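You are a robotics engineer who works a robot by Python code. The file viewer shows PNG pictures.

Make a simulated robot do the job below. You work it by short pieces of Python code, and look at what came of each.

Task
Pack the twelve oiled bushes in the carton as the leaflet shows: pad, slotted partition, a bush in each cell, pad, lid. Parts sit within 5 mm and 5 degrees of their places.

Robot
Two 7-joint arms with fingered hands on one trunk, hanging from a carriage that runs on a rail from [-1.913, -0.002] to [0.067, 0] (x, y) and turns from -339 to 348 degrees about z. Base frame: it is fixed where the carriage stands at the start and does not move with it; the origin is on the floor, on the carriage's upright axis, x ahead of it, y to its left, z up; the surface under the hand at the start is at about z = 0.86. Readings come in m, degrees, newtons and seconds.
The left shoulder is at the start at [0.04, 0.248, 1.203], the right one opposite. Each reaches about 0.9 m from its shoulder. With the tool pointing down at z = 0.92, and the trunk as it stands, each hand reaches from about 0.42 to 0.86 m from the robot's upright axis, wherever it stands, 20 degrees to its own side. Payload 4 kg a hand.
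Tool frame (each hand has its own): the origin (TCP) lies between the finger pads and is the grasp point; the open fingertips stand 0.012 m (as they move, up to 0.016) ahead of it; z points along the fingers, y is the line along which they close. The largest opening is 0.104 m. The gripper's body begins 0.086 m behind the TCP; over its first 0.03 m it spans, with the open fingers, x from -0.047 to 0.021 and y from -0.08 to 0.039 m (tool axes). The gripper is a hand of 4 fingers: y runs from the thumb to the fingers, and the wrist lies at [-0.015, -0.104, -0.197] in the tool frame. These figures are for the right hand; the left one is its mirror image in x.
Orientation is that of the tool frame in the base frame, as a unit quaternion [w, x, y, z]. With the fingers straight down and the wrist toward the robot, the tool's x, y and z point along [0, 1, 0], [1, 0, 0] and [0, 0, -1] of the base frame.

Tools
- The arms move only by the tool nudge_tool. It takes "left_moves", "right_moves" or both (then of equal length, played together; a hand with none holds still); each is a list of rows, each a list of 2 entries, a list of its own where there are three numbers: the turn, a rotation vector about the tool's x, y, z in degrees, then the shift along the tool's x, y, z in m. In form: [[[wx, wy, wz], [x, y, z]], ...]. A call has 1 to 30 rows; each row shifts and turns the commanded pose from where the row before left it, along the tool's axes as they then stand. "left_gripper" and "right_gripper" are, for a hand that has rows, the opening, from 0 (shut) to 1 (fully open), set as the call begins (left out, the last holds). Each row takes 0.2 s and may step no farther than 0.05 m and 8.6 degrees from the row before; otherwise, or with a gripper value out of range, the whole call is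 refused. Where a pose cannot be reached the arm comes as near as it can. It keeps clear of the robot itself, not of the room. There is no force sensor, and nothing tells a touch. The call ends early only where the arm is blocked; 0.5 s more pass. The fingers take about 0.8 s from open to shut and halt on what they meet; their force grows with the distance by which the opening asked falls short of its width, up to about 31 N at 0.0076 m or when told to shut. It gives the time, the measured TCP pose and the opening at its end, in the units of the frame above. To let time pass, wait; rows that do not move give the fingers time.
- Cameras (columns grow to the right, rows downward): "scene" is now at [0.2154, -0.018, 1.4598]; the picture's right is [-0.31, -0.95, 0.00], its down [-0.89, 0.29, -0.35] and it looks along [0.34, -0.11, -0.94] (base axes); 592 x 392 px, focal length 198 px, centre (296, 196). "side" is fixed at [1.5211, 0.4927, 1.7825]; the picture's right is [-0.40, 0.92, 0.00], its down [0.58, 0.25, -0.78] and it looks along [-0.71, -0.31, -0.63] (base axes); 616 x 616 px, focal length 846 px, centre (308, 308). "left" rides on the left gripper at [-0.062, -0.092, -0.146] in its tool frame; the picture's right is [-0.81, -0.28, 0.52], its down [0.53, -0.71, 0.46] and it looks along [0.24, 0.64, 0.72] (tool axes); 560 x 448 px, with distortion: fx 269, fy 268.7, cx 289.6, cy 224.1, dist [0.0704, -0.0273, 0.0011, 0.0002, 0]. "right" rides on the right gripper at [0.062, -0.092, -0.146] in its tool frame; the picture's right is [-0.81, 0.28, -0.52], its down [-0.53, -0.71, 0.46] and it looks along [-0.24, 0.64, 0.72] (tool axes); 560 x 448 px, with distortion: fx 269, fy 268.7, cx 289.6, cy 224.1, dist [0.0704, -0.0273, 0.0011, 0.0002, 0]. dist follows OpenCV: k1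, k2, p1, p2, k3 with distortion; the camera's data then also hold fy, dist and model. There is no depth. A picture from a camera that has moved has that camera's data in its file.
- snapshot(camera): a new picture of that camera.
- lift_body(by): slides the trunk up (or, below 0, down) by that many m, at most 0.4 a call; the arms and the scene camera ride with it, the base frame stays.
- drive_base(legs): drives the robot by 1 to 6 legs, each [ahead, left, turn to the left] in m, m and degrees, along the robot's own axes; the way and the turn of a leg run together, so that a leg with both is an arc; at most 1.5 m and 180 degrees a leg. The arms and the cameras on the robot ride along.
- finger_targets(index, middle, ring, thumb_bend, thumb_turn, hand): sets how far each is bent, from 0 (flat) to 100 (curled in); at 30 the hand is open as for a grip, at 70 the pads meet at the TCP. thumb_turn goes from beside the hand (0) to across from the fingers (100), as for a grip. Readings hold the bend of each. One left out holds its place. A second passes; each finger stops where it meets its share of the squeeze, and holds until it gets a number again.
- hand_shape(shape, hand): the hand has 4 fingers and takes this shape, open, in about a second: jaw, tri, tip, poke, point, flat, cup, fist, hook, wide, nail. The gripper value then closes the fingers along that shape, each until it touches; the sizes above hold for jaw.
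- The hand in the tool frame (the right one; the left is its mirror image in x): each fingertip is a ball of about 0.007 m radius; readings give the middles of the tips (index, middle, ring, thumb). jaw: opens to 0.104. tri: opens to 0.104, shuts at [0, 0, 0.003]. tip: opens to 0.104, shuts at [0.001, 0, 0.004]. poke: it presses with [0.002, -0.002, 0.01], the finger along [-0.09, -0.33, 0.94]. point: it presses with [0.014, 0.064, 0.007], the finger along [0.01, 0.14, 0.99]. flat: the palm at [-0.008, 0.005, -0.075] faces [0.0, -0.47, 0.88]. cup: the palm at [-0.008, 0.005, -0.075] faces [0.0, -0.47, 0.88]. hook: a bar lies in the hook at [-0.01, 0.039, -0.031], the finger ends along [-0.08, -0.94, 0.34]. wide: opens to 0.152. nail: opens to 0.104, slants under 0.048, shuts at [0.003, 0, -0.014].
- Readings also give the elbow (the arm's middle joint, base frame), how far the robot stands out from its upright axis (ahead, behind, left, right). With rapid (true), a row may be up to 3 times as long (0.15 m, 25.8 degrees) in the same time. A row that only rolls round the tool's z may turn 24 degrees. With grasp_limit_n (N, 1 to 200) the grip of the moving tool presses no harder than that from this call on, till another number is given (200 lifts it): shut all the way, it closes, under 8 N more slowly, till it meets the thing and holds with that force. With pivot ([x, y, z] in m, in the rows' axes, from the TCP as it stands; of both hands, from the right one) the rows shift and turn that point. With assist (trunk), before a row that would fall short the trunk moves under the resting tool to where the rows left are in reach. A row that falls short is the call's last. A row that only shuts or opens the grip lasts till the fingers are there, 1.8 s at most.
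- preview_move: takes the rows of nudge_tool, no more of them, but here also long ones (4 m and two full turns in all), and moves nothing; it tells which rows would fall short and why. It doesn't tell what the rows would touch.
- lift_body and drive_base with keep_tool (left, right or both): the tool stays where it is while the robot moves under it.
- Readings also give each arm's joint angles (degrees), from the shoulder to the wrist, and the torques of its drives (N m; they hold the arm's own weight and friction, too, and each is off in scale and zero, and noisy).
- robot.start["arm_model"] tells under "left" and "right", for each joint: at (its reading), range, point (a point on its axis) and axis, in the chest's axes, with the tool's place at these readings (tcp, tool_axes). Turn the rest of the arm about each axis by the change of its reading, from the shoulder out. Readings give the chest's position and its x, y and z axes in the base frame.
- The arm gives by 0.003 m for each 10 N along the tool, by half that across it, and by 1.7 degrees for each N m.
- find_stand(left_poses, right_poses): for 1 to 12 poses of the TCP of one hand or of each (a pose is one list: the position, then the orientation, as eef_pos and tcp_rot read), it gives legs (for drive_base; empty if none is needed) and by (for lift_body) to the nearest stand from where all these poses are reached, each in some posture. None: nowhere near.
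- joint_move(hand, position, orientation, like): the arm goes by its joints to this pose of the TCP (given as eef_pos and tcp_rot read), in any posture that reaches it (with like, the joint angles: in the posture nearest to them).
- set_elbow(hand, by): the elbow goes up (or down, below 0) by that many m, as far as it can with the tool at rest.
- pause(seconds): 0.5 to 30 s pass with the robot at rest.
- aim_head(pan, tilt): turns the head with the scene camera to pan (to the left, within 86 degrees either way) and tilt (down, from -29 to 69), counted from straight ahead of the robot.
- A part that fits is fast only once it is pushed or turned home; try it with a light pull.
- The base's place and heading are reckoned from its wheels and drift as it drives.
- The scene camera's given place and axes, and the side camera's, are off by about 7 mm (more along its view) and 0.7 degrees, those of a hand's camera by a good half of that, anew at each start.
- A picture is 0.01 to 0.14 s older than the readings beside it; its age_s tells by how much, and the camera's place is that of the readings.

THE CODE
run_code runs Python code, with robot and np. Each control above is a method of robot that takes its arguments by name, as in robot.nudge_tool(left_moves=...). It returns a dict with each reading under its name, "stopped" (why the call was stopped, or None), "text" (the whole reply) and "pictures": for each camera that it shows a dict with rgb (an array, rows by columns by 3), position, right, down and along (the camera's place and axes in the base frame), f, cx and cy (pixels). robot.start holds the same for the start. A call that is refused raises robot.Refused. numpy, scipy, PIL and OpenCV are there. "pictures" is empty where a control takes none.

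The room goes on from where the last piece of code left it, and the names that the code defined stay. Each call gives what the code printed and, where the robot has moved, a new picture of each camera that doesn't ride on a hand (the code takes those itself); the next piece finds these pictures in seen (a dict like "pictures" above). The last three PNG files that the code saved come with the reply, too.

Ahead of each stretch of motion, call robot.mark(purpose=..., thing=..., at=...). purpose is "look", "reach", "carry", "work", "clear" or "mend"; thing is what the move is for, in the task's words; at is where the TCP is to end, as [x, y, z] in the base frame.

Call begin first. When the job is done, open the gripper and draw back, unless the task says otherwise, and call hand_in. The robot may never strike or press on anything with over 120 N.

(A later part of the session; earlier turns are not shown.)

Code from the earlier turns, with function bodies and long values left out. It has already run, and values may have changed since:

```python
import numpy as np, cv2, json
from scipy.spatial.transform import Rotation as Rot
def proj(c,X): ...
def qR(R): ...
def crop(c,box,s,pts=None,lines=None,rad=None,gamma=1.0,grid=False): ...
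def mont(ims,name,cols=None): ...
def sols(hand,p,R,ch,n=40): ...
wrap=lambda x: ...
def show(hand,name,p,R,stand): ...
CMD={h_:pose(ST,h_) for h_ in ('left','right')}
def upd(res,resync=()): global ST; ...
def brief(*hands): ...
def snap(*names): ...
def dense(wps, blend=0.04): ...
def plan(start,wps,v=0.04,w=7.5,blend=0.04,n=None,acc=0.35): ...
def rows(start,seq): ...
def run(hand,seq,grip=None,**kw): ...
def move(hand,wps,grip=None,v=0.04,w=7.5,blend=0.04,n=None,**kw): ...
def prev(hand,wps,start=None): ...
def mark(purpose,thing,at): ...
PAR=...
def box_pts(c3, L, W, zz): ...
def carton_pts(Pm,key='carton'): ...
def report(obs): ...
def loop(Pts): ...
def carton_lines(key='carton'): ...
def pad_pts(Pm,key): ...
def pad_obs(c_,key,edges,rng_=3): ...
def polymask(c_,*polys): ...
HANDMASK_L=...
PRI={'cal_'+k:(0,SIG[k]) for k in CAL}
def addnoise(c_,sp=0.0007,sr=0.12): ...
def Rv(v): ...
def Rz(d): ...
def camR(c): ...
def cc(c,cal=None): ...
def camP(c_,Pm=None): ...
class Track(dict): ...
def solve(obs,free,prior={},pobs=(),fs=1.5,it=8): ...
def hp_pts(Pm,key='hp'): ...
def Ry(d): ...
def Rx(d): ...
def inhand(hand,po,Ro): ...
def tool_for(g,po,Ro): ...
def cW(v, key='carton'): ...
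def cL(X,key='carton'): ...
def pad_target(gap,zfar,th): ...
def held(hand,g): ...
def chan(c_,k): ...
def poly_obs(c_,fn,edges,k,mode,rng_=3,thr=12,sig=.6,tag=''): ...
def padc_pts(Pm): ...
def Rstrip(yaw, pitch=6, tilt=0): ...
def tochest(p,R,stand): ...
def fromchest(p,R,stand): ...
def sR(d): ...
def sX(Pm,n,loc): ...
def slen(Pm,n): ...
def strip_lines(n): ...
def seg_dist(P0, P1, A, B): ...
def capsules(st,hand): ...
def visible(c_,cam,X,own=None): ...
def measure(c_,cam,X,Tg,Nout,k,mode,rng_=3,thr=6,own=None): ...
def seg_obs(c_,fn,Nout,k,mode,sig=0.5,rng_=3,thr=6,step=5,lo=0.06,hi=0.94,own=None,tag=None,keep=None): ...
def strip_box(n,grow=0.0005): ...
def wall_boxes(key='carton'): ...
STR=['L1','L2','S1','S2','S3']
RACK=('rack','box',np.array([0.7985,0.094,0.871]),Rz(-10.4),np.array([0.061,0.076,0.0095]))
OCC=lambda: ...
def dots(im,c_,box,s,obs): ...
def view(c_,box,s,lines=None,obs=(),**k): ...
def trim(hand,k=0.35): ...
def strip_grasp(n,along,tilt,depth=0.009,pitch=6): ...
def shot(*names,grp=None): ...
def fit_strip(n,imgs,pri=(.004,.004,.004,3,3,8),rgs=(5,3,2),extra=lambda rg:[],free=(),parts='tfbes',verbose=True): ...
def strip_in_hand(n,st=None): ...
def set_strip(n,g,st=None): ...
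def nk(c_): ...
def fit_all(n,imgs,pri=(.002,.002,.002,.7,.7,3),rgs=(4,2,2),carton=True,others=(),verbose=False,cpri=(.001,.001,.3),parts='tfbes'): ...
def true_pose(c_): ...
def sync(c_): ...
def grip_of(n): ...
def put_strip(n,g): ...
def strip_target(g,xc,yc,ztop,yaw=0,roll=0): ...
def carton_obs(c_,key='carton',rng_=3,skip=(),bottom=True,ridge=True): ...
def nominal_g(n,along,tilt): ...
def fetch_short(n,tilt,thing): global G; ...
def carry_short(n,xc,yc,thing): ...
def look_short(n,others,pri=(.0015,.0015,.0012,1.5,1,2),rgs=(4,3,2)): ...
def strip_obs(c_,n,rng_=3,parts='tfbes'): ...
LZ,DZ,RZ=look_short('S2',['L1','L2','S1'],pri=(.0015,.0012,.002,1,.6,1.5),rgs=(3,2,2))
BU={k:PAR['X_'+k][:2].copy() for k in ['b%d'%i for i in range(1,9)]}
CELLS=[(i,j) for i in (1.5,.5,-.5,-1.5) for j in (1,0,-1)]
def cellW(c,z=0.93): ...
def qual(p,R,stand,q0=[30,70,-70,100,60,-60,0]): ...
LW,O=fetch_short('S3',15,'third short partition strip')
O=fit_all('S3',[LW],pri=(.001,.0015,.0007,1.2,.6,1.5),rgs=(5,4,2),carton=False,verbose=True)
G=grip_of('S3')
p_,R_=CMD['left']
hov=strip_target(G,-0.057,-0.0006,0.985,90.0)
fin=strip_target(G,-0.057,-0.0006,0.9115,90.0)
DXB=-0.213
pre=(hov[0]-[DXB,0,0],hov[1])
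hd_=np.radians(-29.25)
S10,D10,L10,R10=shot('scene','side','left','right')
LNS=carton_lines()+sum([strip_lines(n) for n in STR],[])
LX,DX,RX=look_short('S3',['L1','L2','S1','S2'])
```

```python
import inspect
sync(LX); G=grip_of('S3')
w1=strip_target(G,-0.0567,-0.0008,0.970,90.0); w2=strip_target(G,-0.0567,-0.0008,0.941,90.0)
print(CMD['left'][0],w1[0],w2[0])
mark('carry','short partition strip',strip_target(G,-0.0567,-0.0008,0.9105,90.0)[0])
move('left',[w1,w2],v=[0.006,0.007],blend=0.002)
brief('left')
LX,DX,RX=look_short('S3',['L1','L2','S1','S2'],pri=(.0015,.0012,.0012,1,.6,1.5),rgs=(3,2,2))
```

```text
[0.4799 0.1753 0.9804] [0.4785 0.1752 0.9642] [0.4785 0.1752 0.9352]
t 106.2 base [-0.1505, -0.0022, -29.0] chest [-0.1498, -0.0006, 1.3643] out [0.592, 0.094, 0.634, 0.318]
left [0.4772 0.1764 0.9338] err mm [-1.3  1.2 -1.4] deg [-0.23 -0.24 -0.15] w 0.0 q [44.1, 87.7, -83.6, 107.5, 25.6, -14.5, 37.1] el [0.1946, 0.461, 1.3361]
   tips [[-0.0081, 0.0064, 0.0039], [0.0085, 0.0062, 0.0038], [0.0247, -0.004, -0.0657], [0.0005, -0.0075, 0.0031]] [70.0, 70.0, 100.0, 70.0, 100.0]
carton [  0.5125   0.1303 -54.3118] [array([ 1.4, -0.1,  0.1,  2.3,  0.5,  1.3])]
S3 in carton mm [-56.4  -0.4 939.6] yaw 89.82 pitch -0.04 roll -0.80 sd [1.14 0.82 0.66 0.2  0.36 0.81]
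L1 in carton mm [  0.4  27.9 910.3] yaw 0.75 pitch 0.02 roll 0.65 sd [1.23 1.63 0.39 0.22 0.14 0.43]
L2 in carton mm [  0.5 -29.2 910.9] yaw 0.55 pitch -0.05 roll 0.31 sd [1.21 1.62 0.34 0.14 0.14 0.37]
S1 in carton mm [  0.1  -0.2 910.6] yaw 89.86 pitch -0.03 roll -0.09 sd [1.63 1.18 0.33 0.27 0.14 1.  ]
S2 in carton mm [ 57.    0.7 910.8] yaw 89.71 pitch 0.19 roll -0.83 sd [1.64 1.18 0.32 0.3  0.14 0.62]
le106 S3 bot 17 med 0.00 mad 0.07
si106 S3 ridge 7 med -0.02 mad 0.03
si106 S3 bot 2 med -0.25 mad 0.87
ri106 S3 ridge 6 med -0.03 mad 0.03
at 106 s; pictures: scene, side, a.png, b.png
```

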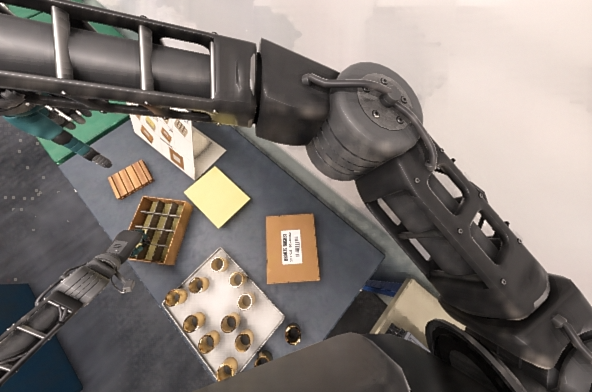

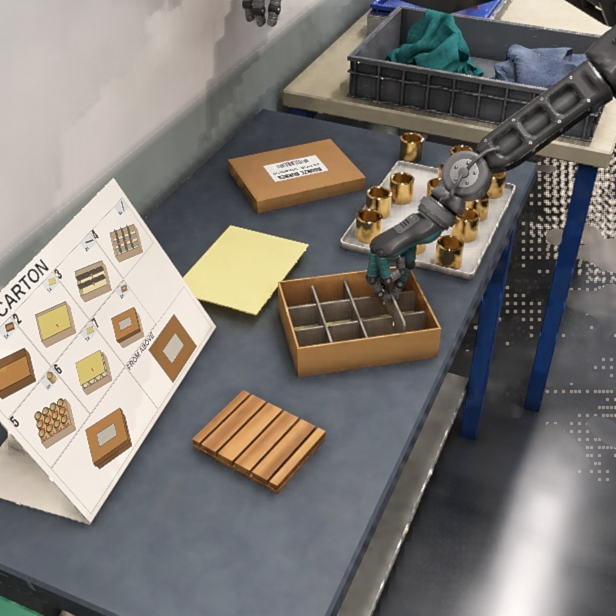

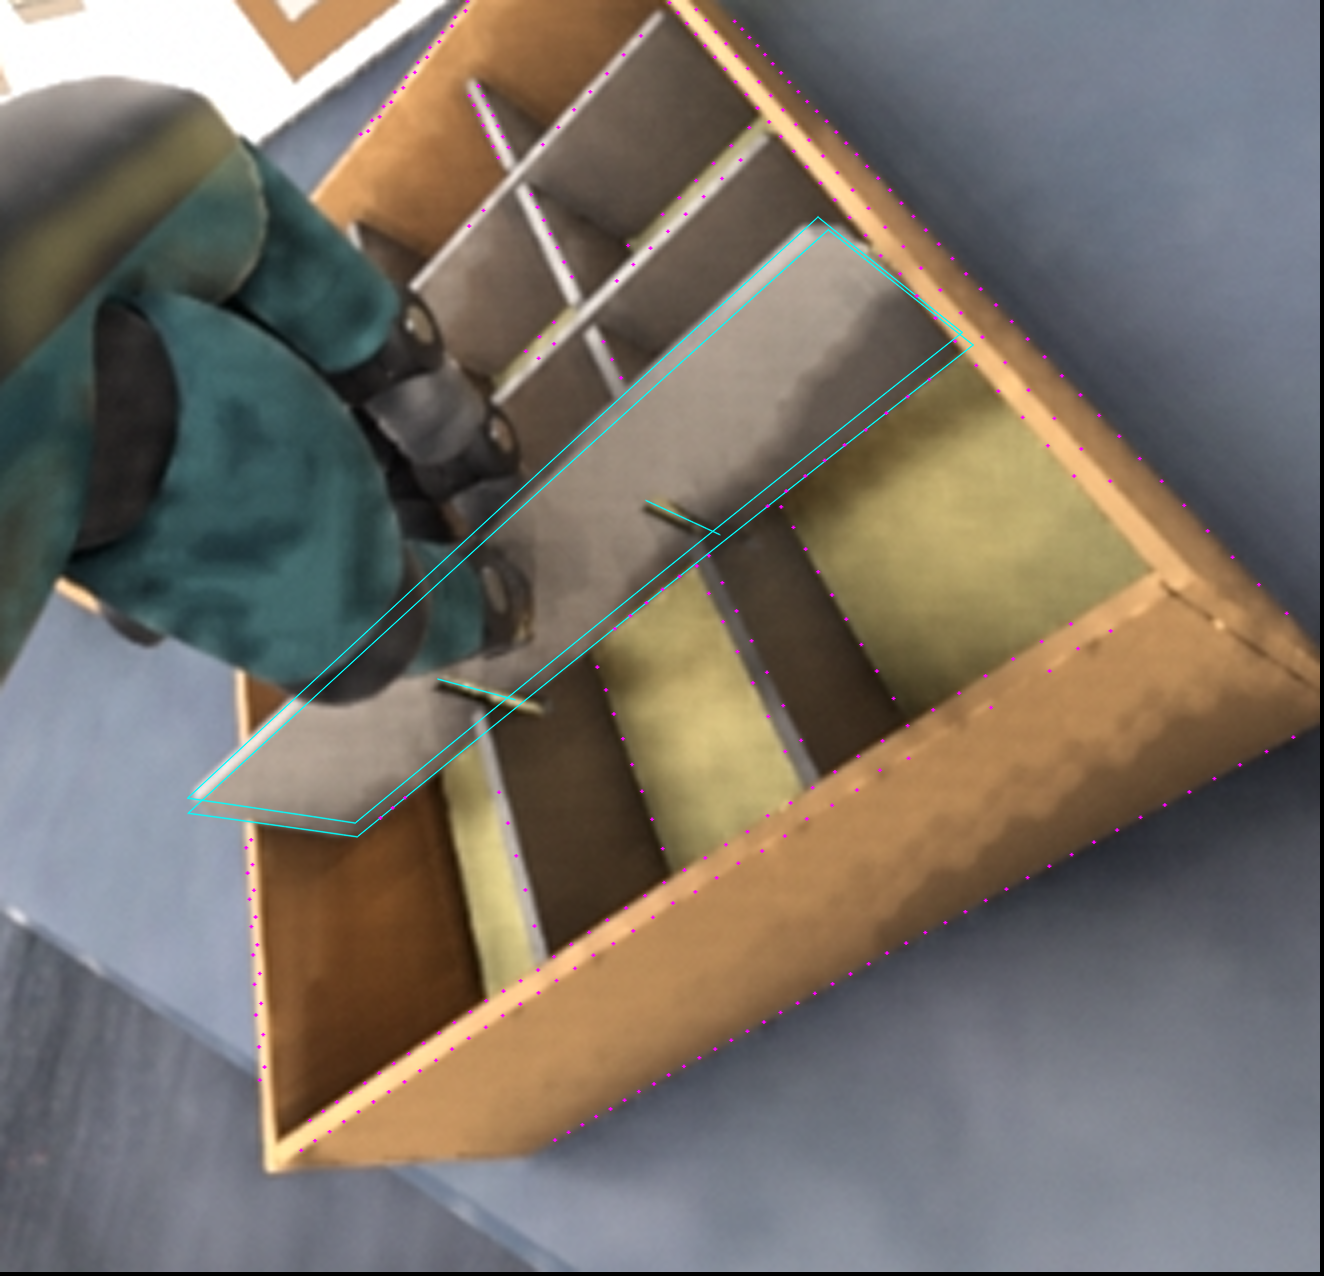

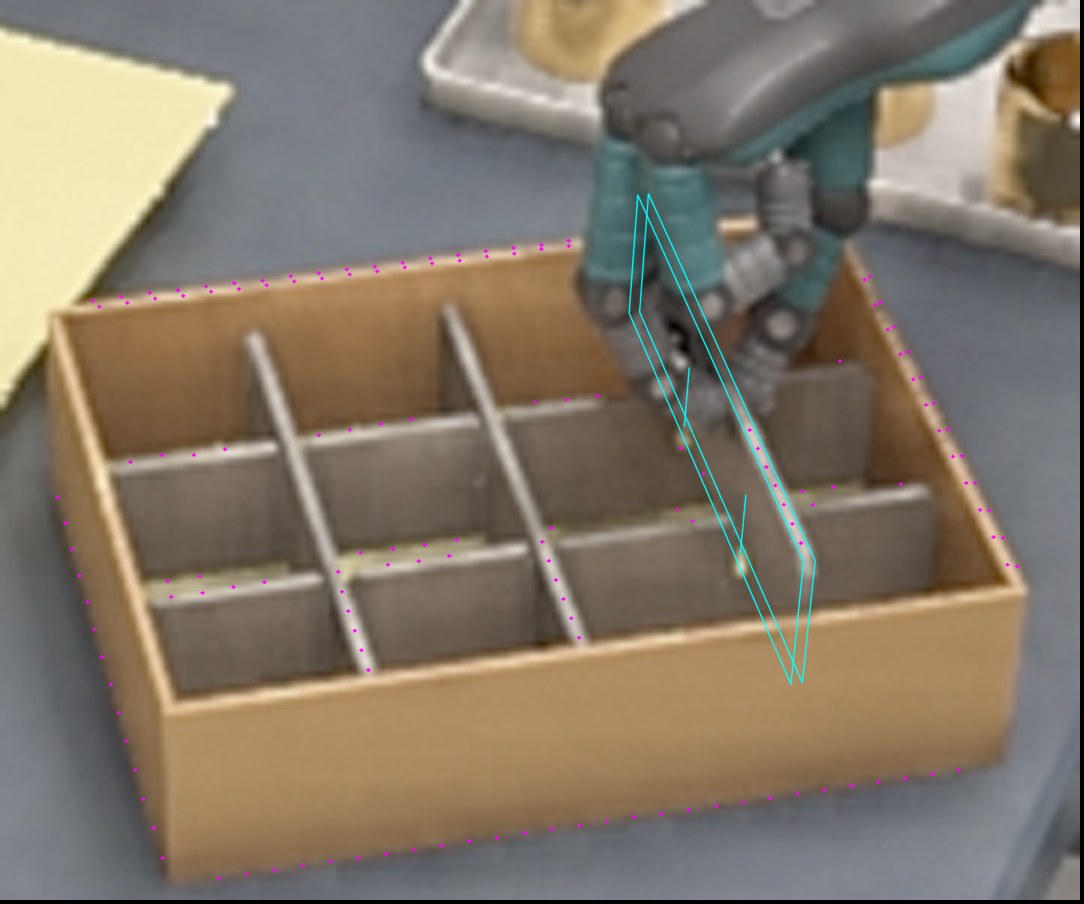

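```python
sync(LX); G=grip_of('S3')
w3=strip_target(G,-0.0566,-0.0006,0.9108,89.9)
print(CMD['left'][0],w3[0])
mark('work','short partition strip',w3[0])
move('left',[w3],v=0.007,blend=0.002)
brief('left')
LX,DX,RX=look_short('S3',['L1','L2','S1','S2'],pri=(.0015,.0012,.0012,1,.6,1.5),rgs=(3,2,2))
```

```text
[0.4786 0.1767 0.9338] [0.4783 0.1769 0.905 ]
t 107.7 base [-0.1505, -0.0022, -29.0] chest [-0.1499, -0.0005, 1.3643] out [0.592, 0.094, 0.632, 0.318]
left [0.4771 0.176  0.9055] err mm [-1.2 -0.9  0.5] deg [-0.03  0.18 -0.03] w 0.0 q [41.7, 84.4, -83.6, 103.9, 20.6, -13.9, 41.2] el [0.202, 0.4543, 1.3174]
   tips [[-0.0081, 0.0064, 0.0039], [0.0085, 0.0062, 0.0038], [0.0247, -0.004, -0.0657], [0.0005, -0.0075, 0.0031]] [70.0, 70.0, 100.0, 70.0, 100.0]
carton [  0.5125   0.1303 -54.3544] [array([ 0.5, -0.9,  0.3, -0.4,  0.2,  0.4])]
S3 in carton mm [-56.8  -2.2 911.9] yaw 89.79 pitch 0.23 roll 0.99 sd [1.14 0.82 0.48 0.23 0.39 0.45]
L1 in carton mm [  0.3  28.1 910.5] yaw 0.79 pitch 0.04 roll 0.51 sd [1.24 1.63 0.4  0.24 0.14 0.53]
L2 in carton mm [  0.5 -29.2 910.9] yaw 0.59 pitch -0.07 roll 0.44 sd [1.21 1.62 0.34 0.15 0.14 0.37]
S1 in carton mm [  0.1  -0.3 910.6] yaw 89.94 pitch -0.01 roll -0.58 sd [1.63 1.18 0.31 0.27 0.14 0.51]
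S2 in carton mm [ 56.9   0.7 910.7] yaw 89.68 pitch 0.20 roll -0.83 sd [1.64 1.18 0.3  0.32 0.14 1.  ]
le108 S3 topfar 7 med -0.04 mad 0.06
le108 S3 bot 11 med 0.04 mad 0.07
si108 S3 ridge 6 med -0.02 mad 0.03
ri108 S3 ridge 5 med 0.01 mad 0.03
at 108 s; pictures: scene, side, a.png, b.png
```

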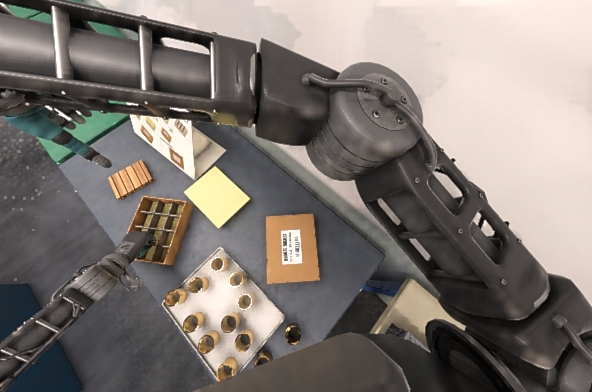

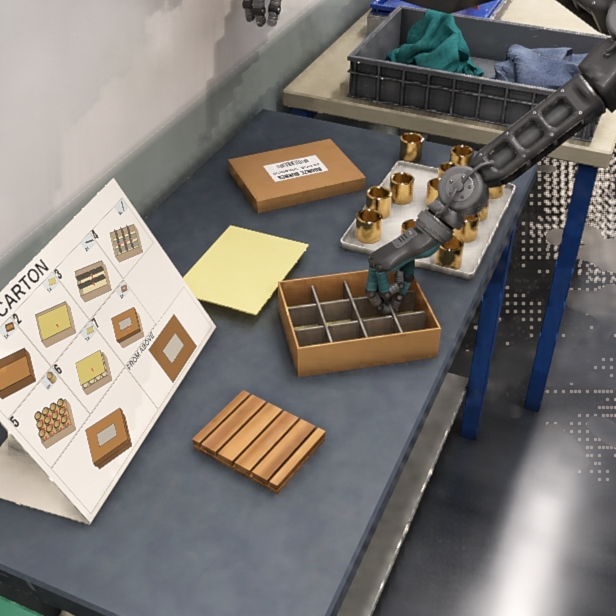

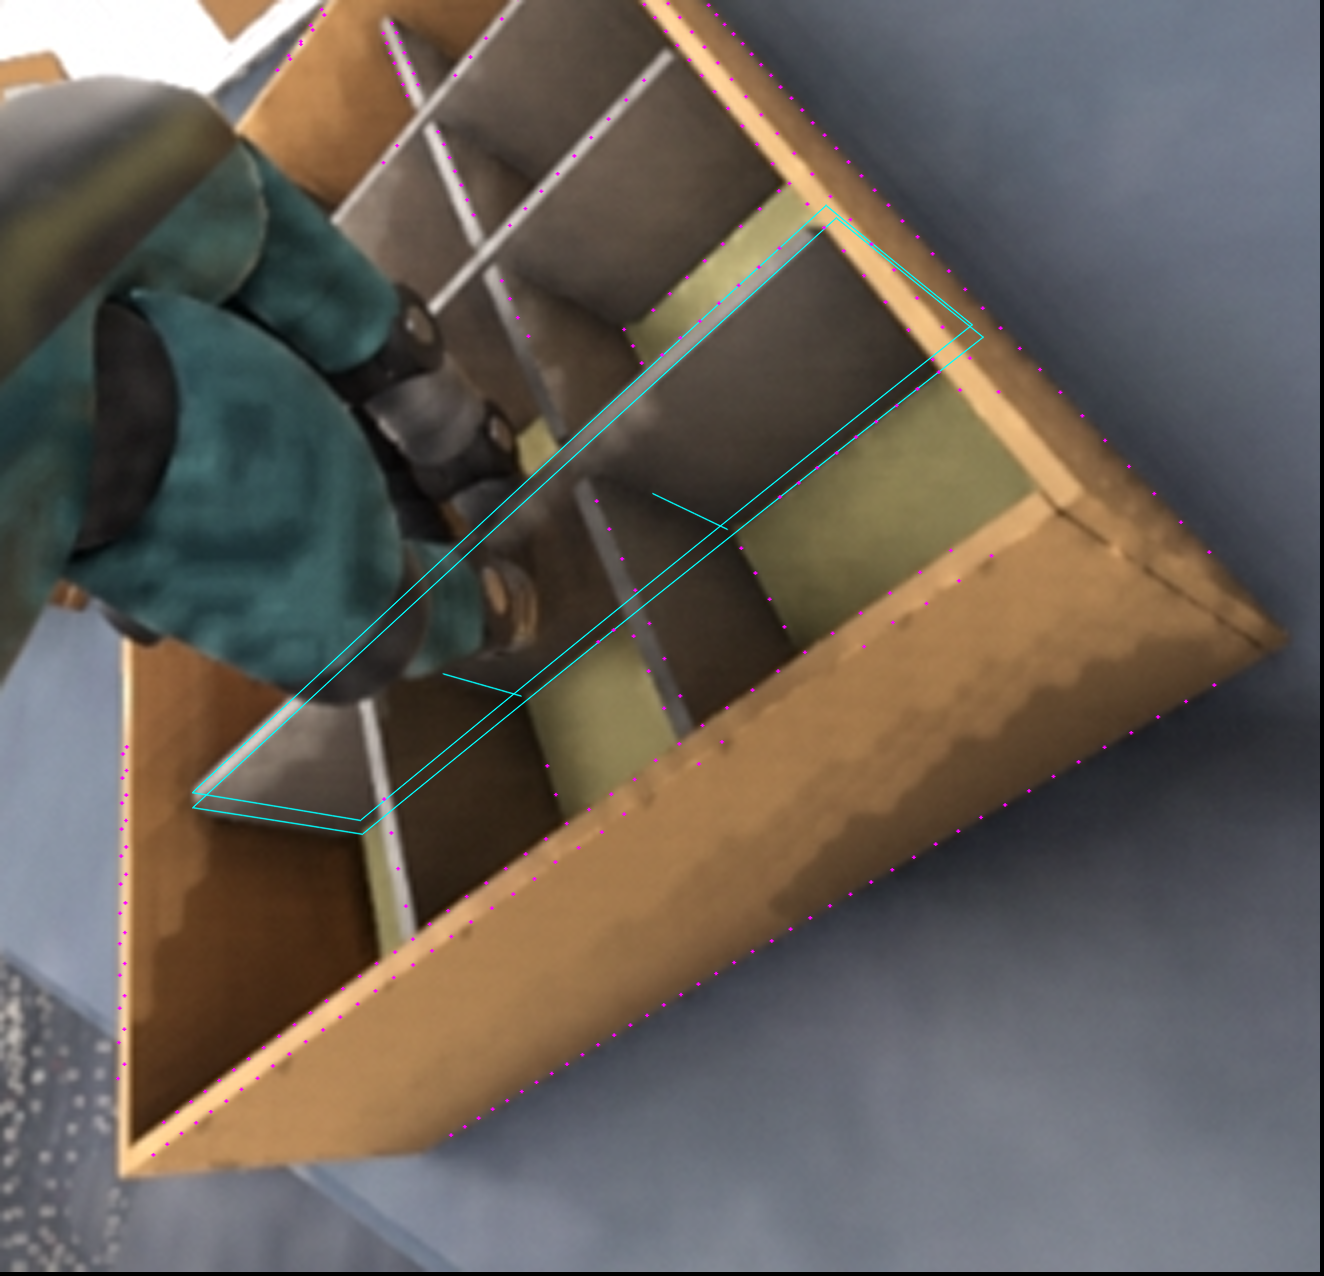

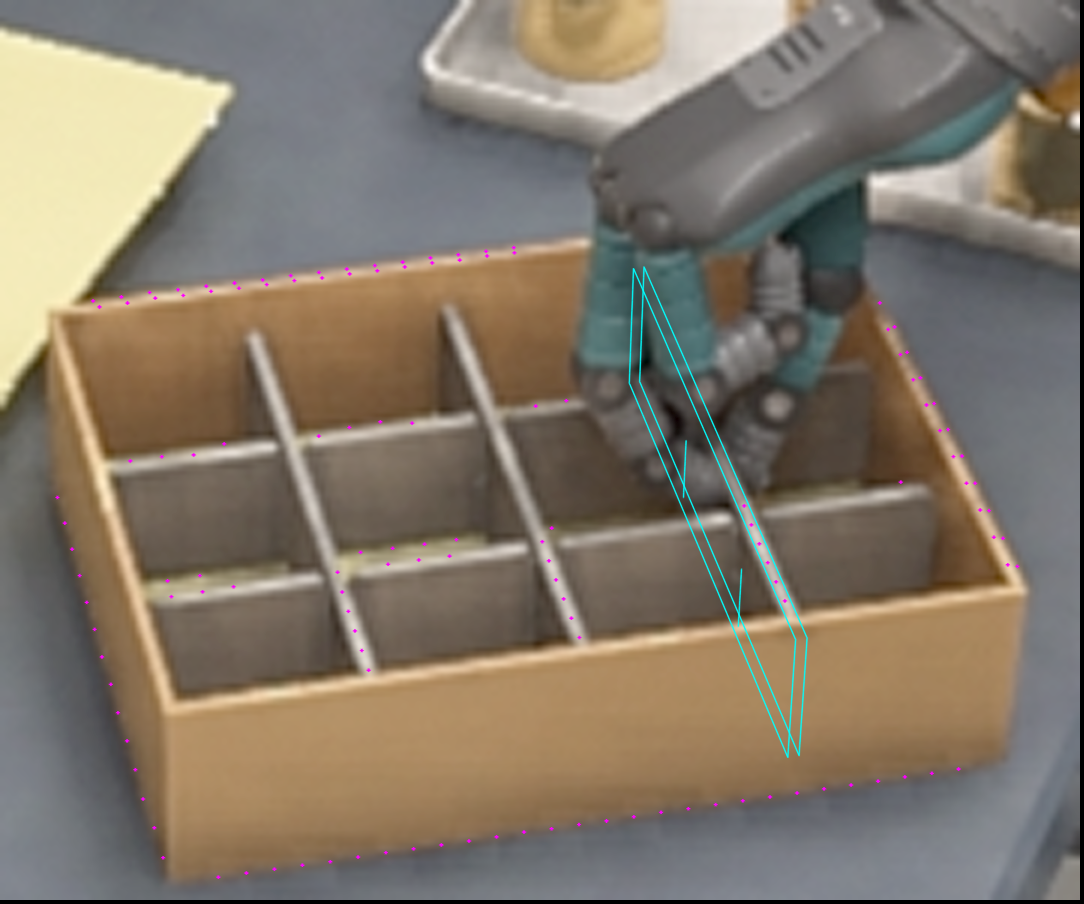

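```python
mark('clear','short partition strip',CMD['left'][0]+[0,0,0.16])
run('left',[CMD['left']],grip=0.095)
res=robot.lift_body(by=0.16); upd(res,('left','right'))
brief('left','right')
D0,L0,R0,S0=shot('side','left','right','scene')
O=fit_all(None,[L0,D0,R0],rgs=(3,2,2),others=['L1','L2','S1','S2','S3'])
mont([crop(L0,(0,0,560,448),2)],'a.png'); mont([crop(D0,(270,120,540,390),4,gamma=.8)],'b.png'); mont([crop(R0,(0,0,560,448),2)],'c.png')
```

```text
t 111.6 base [-0.1505, -0.0022, -29.0] chest [-0.1481, -0.0015, 1.5243] out [0.592, 0.094, 0.631, 0.318]
left [0.477  0.1755 1.0646] err mm [0. 0. 0.] deg [0. 0. 0.] w 0.0092 q [44.9, 84.4, -87.0, 103.9, 19.7, -13.8, 42.4] el [0.2021, 0.4559, 1.4799]
   tips [[-0.008, 0.0118, 0.0036], [0.0091, 0.0119, 0.0041], [0.0246, -0.0068, -0.0549], [0.0006, -0.0137, 0.0033]] [66.0, 66.0, 95.0, 66.0, 100.0]
right [ 0.4245 -0.0285  1.5171] err mm [0. 0. 0.] deg [0. 0. 0.] w 0.1036 q [105.3, -15.8, -75.1, 59.5, -109.9, 81.6, -132.4] el [0.0753, -0.2768, 1.6114]
   tips [[0.0057, 0.0581, 0.003], [-0.0104, 0.0595, 0.0032], [-0.0281, 0.0599, 0.0001], [0.0003, -0.0593, 0.0011]] [30.0, 30.0, 30.0, 30.0, 97.0]
carton [  0.5125   0.1303 -54.314 ] [array([-0. , -0.3, -0.2,  1.1,  1.7, -0.5])]
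L1 in carton mm [  0.3  28.1 910.5] yaw 0.73 pitch 0.03 roll 0.41 sd [1.23 1.63 0.4  0.2  0.14 0.53]
L2 in carton mm [  0.5 -29.3 911.1] yaw 0.63 pitch -0.06 roll 0.50 sd [1.22 1.62 0.36 0.16 0.14 0.45]
S1 in carton mm [  0.1  -0.2 910.6] yaw 89.83 pitch -0.02 roll -0.60 sd [1.63 1.18 0.37 0.22 0.15 0.51]
S2 in carton mm [ 57.2   0.7 910.8] yaw 89.76 pitch 0.18 roll -0.91 sd [1.64 1.18 0.37 0.26 0.15 0.6 ]
S3 in carton mm [-56.8  -2.1 911.6] yaw 89.10 pitch 0.23 roll 0.34 sd [1.65 1.16 0.41 0.21 0.15 0.46]
at 112 s; pictures: scene, side, a.png, b.png, c.png
```

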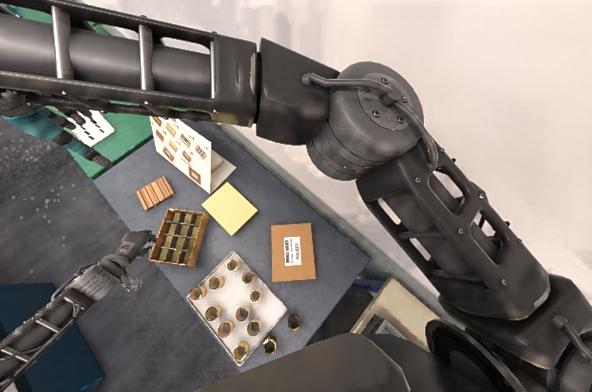

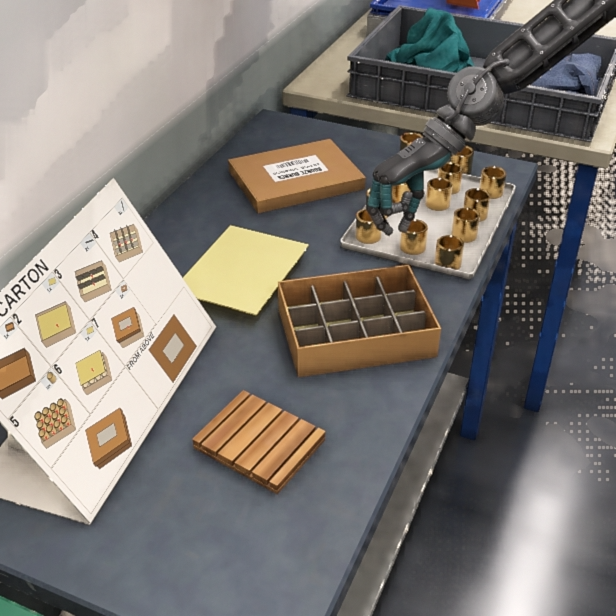

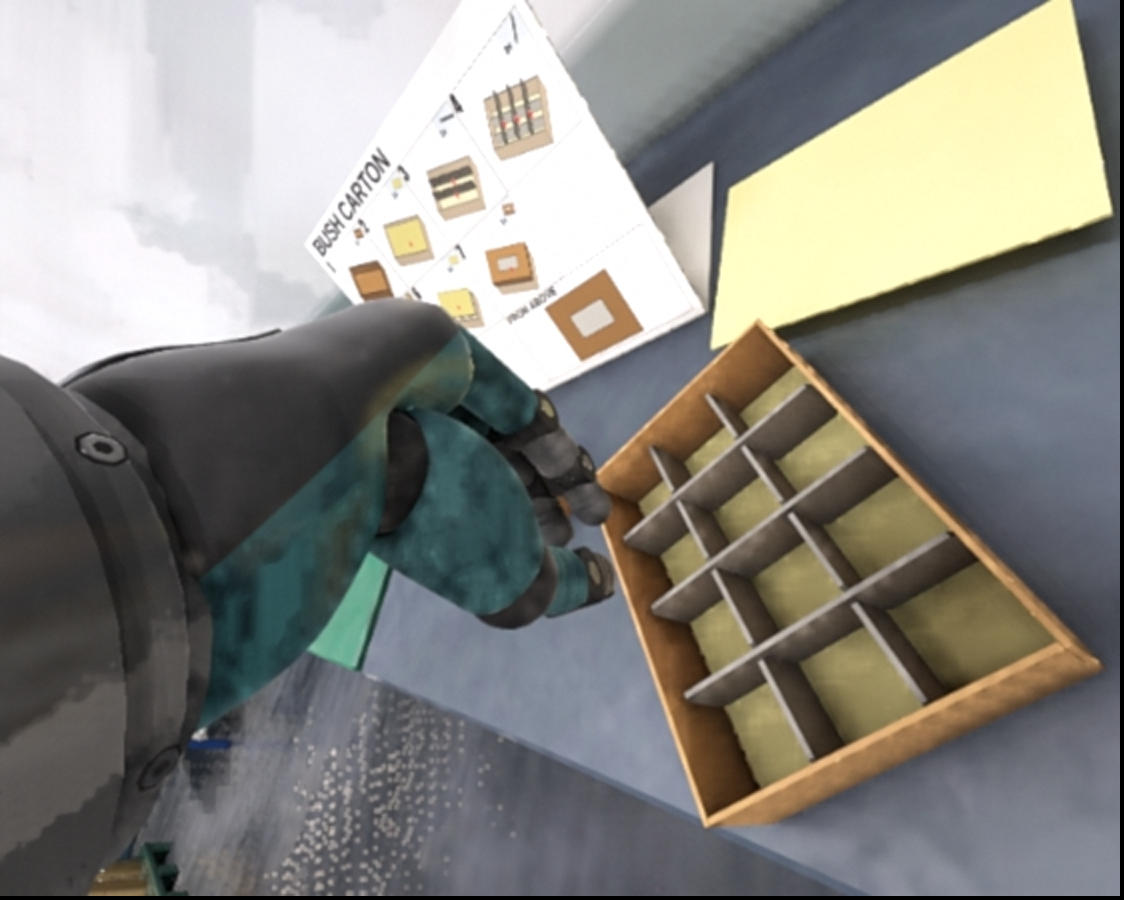

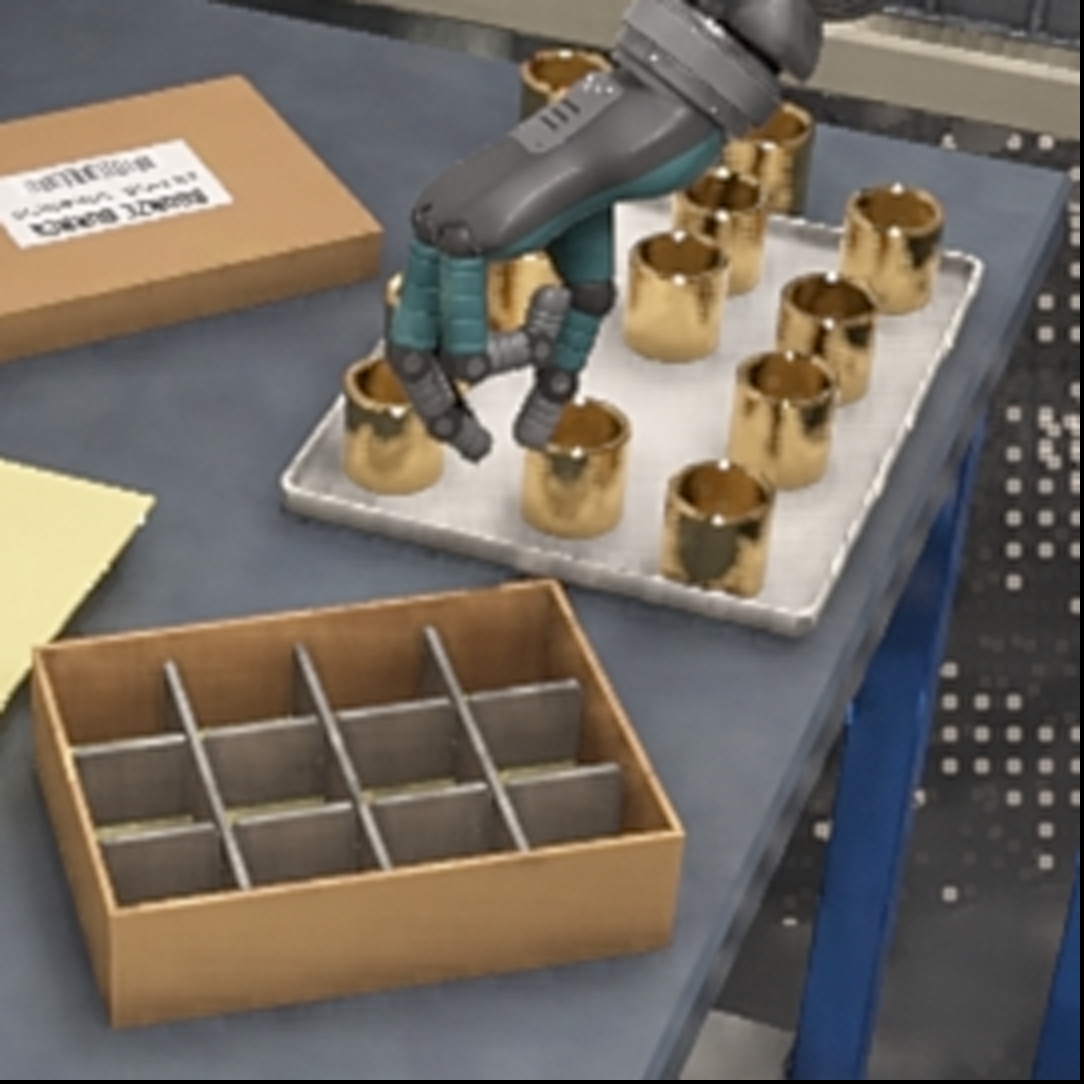

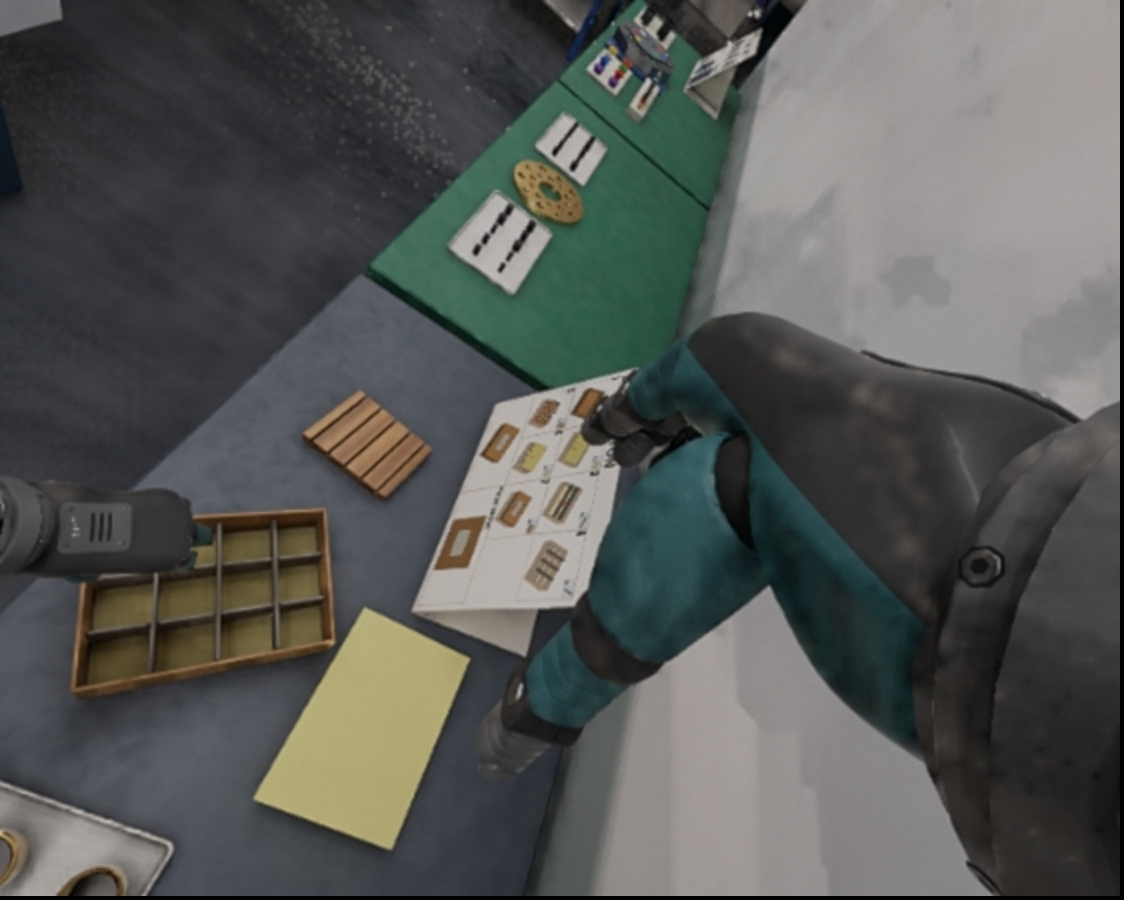

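```python
mont([crop(L0,(295,170,555,420),5,gamma=.8)],'a.png')
mont([crop(S0,(140,200,320,372),7)],'b.png')
print(BU); print(CELLS)
print(HANDMASK_L)
```

```text
{'b1': array([0.2433, 0.0502]), 'b2': array([0.244 , 0.1406]), 'b3': array([0.269 , 0.2169]), 'b4': array([0.1588, 0.0387]), 'b5': array([0.167 , 0.2183]), 'b6': array([0.0883, 0.0625]), 'b7': array([0.079 , 0.1384]), 'b8': array([0.0883, 0.2178]), 'b9': array([0.0103, 0.1392]), 'b10': array([-0.0076,  0.2261]), 'b11': array([-0.0863,  0.0244]), 'b12': array([-0.0725,  0.1412])}
[(1.5, 1), (1.5, 0), (1.5, -1), (0.5, 1), (0.5, 0), (0.5, -1), (-0.5, 1), (-0.5, 0), (-0.5, -1), (-1.5, 1), (-1.5, 0), (-1.5, -1)]
[(0, 170), (30, 180), (150, 150), (190, 140), (240, 148), (280, 185), (310, 240), (318, 305), (290, 325), (230, 330), (170, 300), (110, 370), (70, 430), (50, 448), (0, 448)]
at 112 s; pictures: a.png, b.png
```

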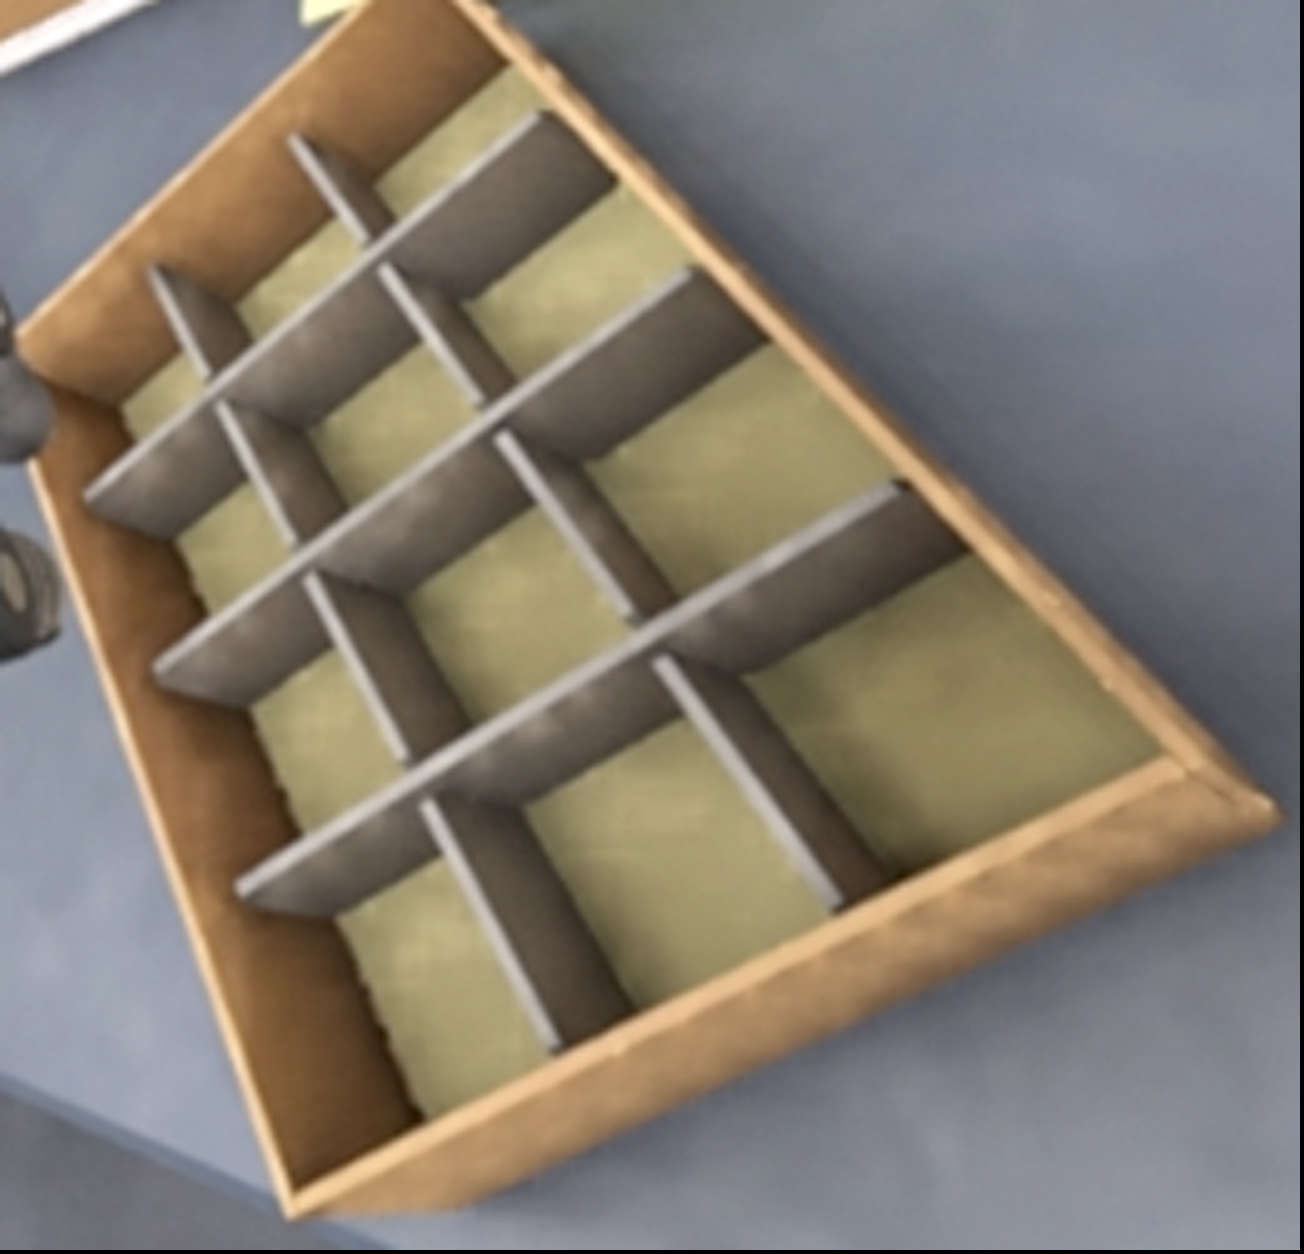

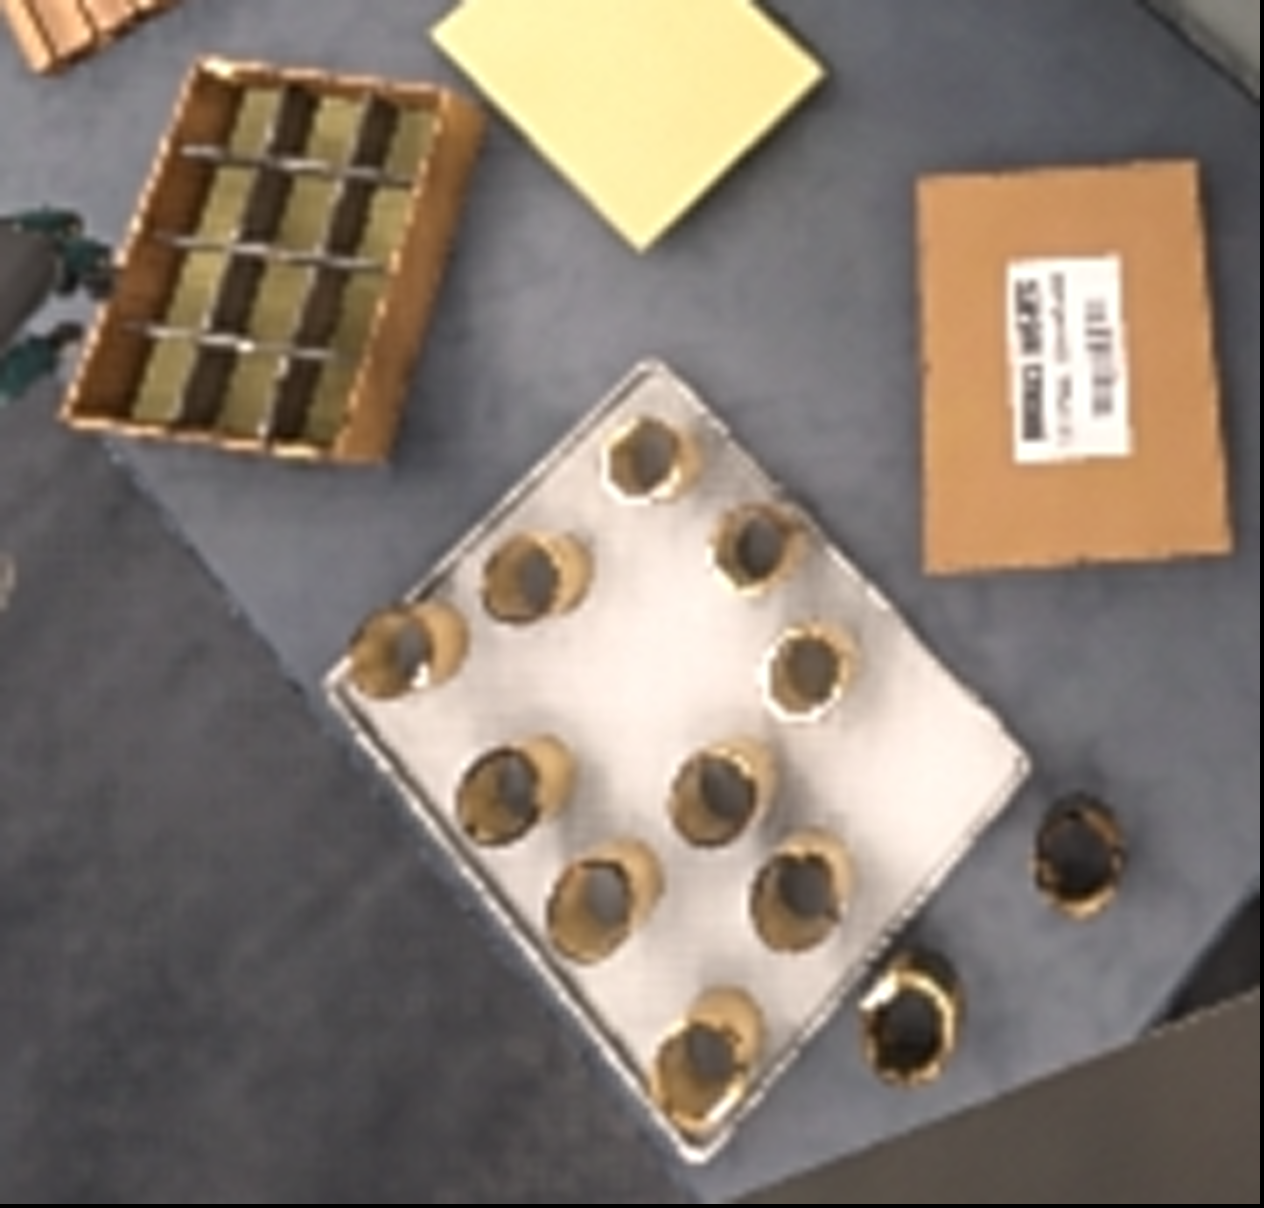

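```python
PAR['bdim']=np.array([0.025,0.020,0.050]); PAR['ztray']=np.array([0.8648])
for k_,v_ in BU.items(): PAR[k_]=np.r_[v_,0.9125 if k_ in('b11','b12') else 0.9148,0,0]
ACTIVE=list(BU)   # bushes used as occluders
def bR(d): return Rv(np.radians([d[3],d[4],0]))
def bX(Pm,key,th,rr,dz):
    d=Pm[key]; r_=Pm['bdim'][rr]; th=np.atleast_1d(th); dz=np.broadcast_to(dz,th.shape)
    return np.c_[r_*np.cos(th),r_*np.sin(th),-dz*Pm['bdim'][2]]@bR(d).T+d[:3]
OCC=lambda:[strip_box(n) for n in STR]+wall_boxes()+[RACK]+[(k_,'cyl',PAR[k_][:3],0.0265,PAR[k_][2]-0.05,PAR[k_][2]+0.001) for k_ in ACTIVE]
def bush_obs(c_,key,rng_=3,parts='sbt',thr=7,sig=.6,k='col',mode=0):
    cam=camP(c_); d=PAR[key]; R=bR(d); Cc=R.T@(cam['position']-d[:3]); phi=np.arctan2(Cc[1],Cc[0]); dd=np.hypot(*Cc[:2]); r_=PAR['bdim'][0]
    al=np.arccos(min(1,r_/dd)); px=r_*cam['f']/np.linalg.norm(Cc); m=int(np.clip(px*np.pi/4,6,24)); out=[]
    sets=[]
    if 't' in parts: sets.append(('top',phi+np.linspace(al+.08,2*np.pi-al-.08,m),0,0.))
    if 'b' in parts and al>0.3: sets.append(('bot',phi+np.linspace(-al+.12,al-.12,m),0,1.))
    if 's' in parts and al>0.3:
        for s_ in (-1,1):
            th=phi+s_*al; ln=np.linalg.norm(np.diff(proj(cam,bX(PAR,key,np.array([th,th]),0,np.array([0,1.]))),axis=0)); mm=int(np.clip(ln/3.5,2,14))
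            sets.append(('side%d'%s_,np.full(mm,th),0,np.linspace(.12,.88,mm)))
    if 'n' in parts: sets.append(('near',phi+np.linspace(-al+.2,al-.2,m),0,0.))
    if 'i' in parts: sets.append(('in',phi+np.linspace(0,2*np.pi,2*m,endpoint=False),1,0.))
    for tag,th,rr,dz in sets:
        dz=np.broadcast_to(dz,th.shape); X=bX(PAR,key,th,rr,dz); Nn=np.c_[np.cos(th),np.sin(th),0*th]@R.T
        Tg=np.tile(R[:,2],(len(th),1)) if tag[0]=='s' else np.c_[-np.sin(th),np.cos(th),0*th]@R.T
        ok,q_,n,dv=measure(c_,cam,X,Tg,Nn,k,mode,rng_,thr,key)
        if ok.sum()<2: continue
        out.append(dict(c=c_,f=lambda Pm,th=th[ok],rr=rr,dz=dz[ok]:bX(Pm,key,th,rr,dz),uv=q_[ok],n=n[ok],sig=sig*max(1,np.sqrt(ok.sum()/6)),d=dv[ok],tag=key+' '+tag))
    return out
def bush_lines(key,cam=None,inner=True):
    th=np.linspace(0,2*np.pi,25)[:-1]; out=loop(bX(PAR,key,th,0,0.))+loop(bX(PAR,key,th,0,1.))
    if inner: out+=loop(bX(PAR,key,th,1,0.))
    return out
DS=robot.start['pictures']['side']; DS['name']='side'; DS['id']='sideStart'
pr=dict(PRI)
for k_ in BU: pr[k_]=(PAR[k_].copy(),np.array([.006,.006,.0005,.01,.01]))
pr['bdim']=(PAR['bdim'].copy(),np.array([.001,.001,.001]))
for rg in (3,2,2):
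    O=[]
    for k_ in BU: O+=bush_obs(DS,k_,rg)+bush_obs(S0,k_,min(rg,2),sig=.8)
    O+=carton_obs(S0,rng_=2)+pad_obs(S0,'pad2',range(4),2)
    sd=solve(O,list(BU)+['bdim',nk(S0)],pr)
for k_ in BU: print(k_,np.round(PAR[k_][:3],4),np.round((PAR[k_][:2]-BU[k_])*1000,1),np.round(sd[k_][:3]*1000,1))
print(PAR['bdim'],PAR[nk(S0)])
ln=sum([bush_lines(k_,inner=False) for k_ in BU],[])
mont([view(DS,(335,120,525,285),7,ln,O)],'a.png'); mont([view(S0,(180,245,310,372),9,ln,O)],'b.png')
```

```text
b1 [0.2448 0.051  0.9147] [1.5 0.9] [0.9 0.4 0.5]
b2 [0.245  0.1413 0.9146] [1.  0.6] [0.8 0.4 0.4]
b3 [0.2682 0.217  0.9148] [-0.8  0.2] [0.8 0.3 0.4]
b4 [0.161  0.0391 0.9146] [2.2 0.4] [1.  0.5 0.5]
b5 [0.1678 0.2188 0.9144] [0.8 0.5] [0.8 0.3 0.4]
b6 [0.091  0.0629 0.9148] [2.6 0.4] [1.  0.5 0.5]
b7 [0.0814 0.1389 0.9146] [2.4 0.5] [0.9 0.4 0.4]
b8 [0.09   0.2185 0.9145] [1.8 0.7] [0.9 0.4 0.4]
b9 [0.0128 0.1409 0.9143] [2.5 1.7] [0.9 0.5 0.4]
b10 [-0.0064  0.2274  0.9147] [1.2 1.4] [0.9 0.4 0.4]
b11 [-0.0866  0.0245  0.9124] [-0.3  0.1] [0.9 0.4 0.4]
b12 [-0.0728  0.1424  0.9125] [-0.3  1.2] [1.1 0.5 0.5]
[0.0235 0.02   0.0484] [ 0.0004  0.0002 -0.0003  0.0004 -0.0002 -0.0009]
at 112 s; pictures: a.png, b.png
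```

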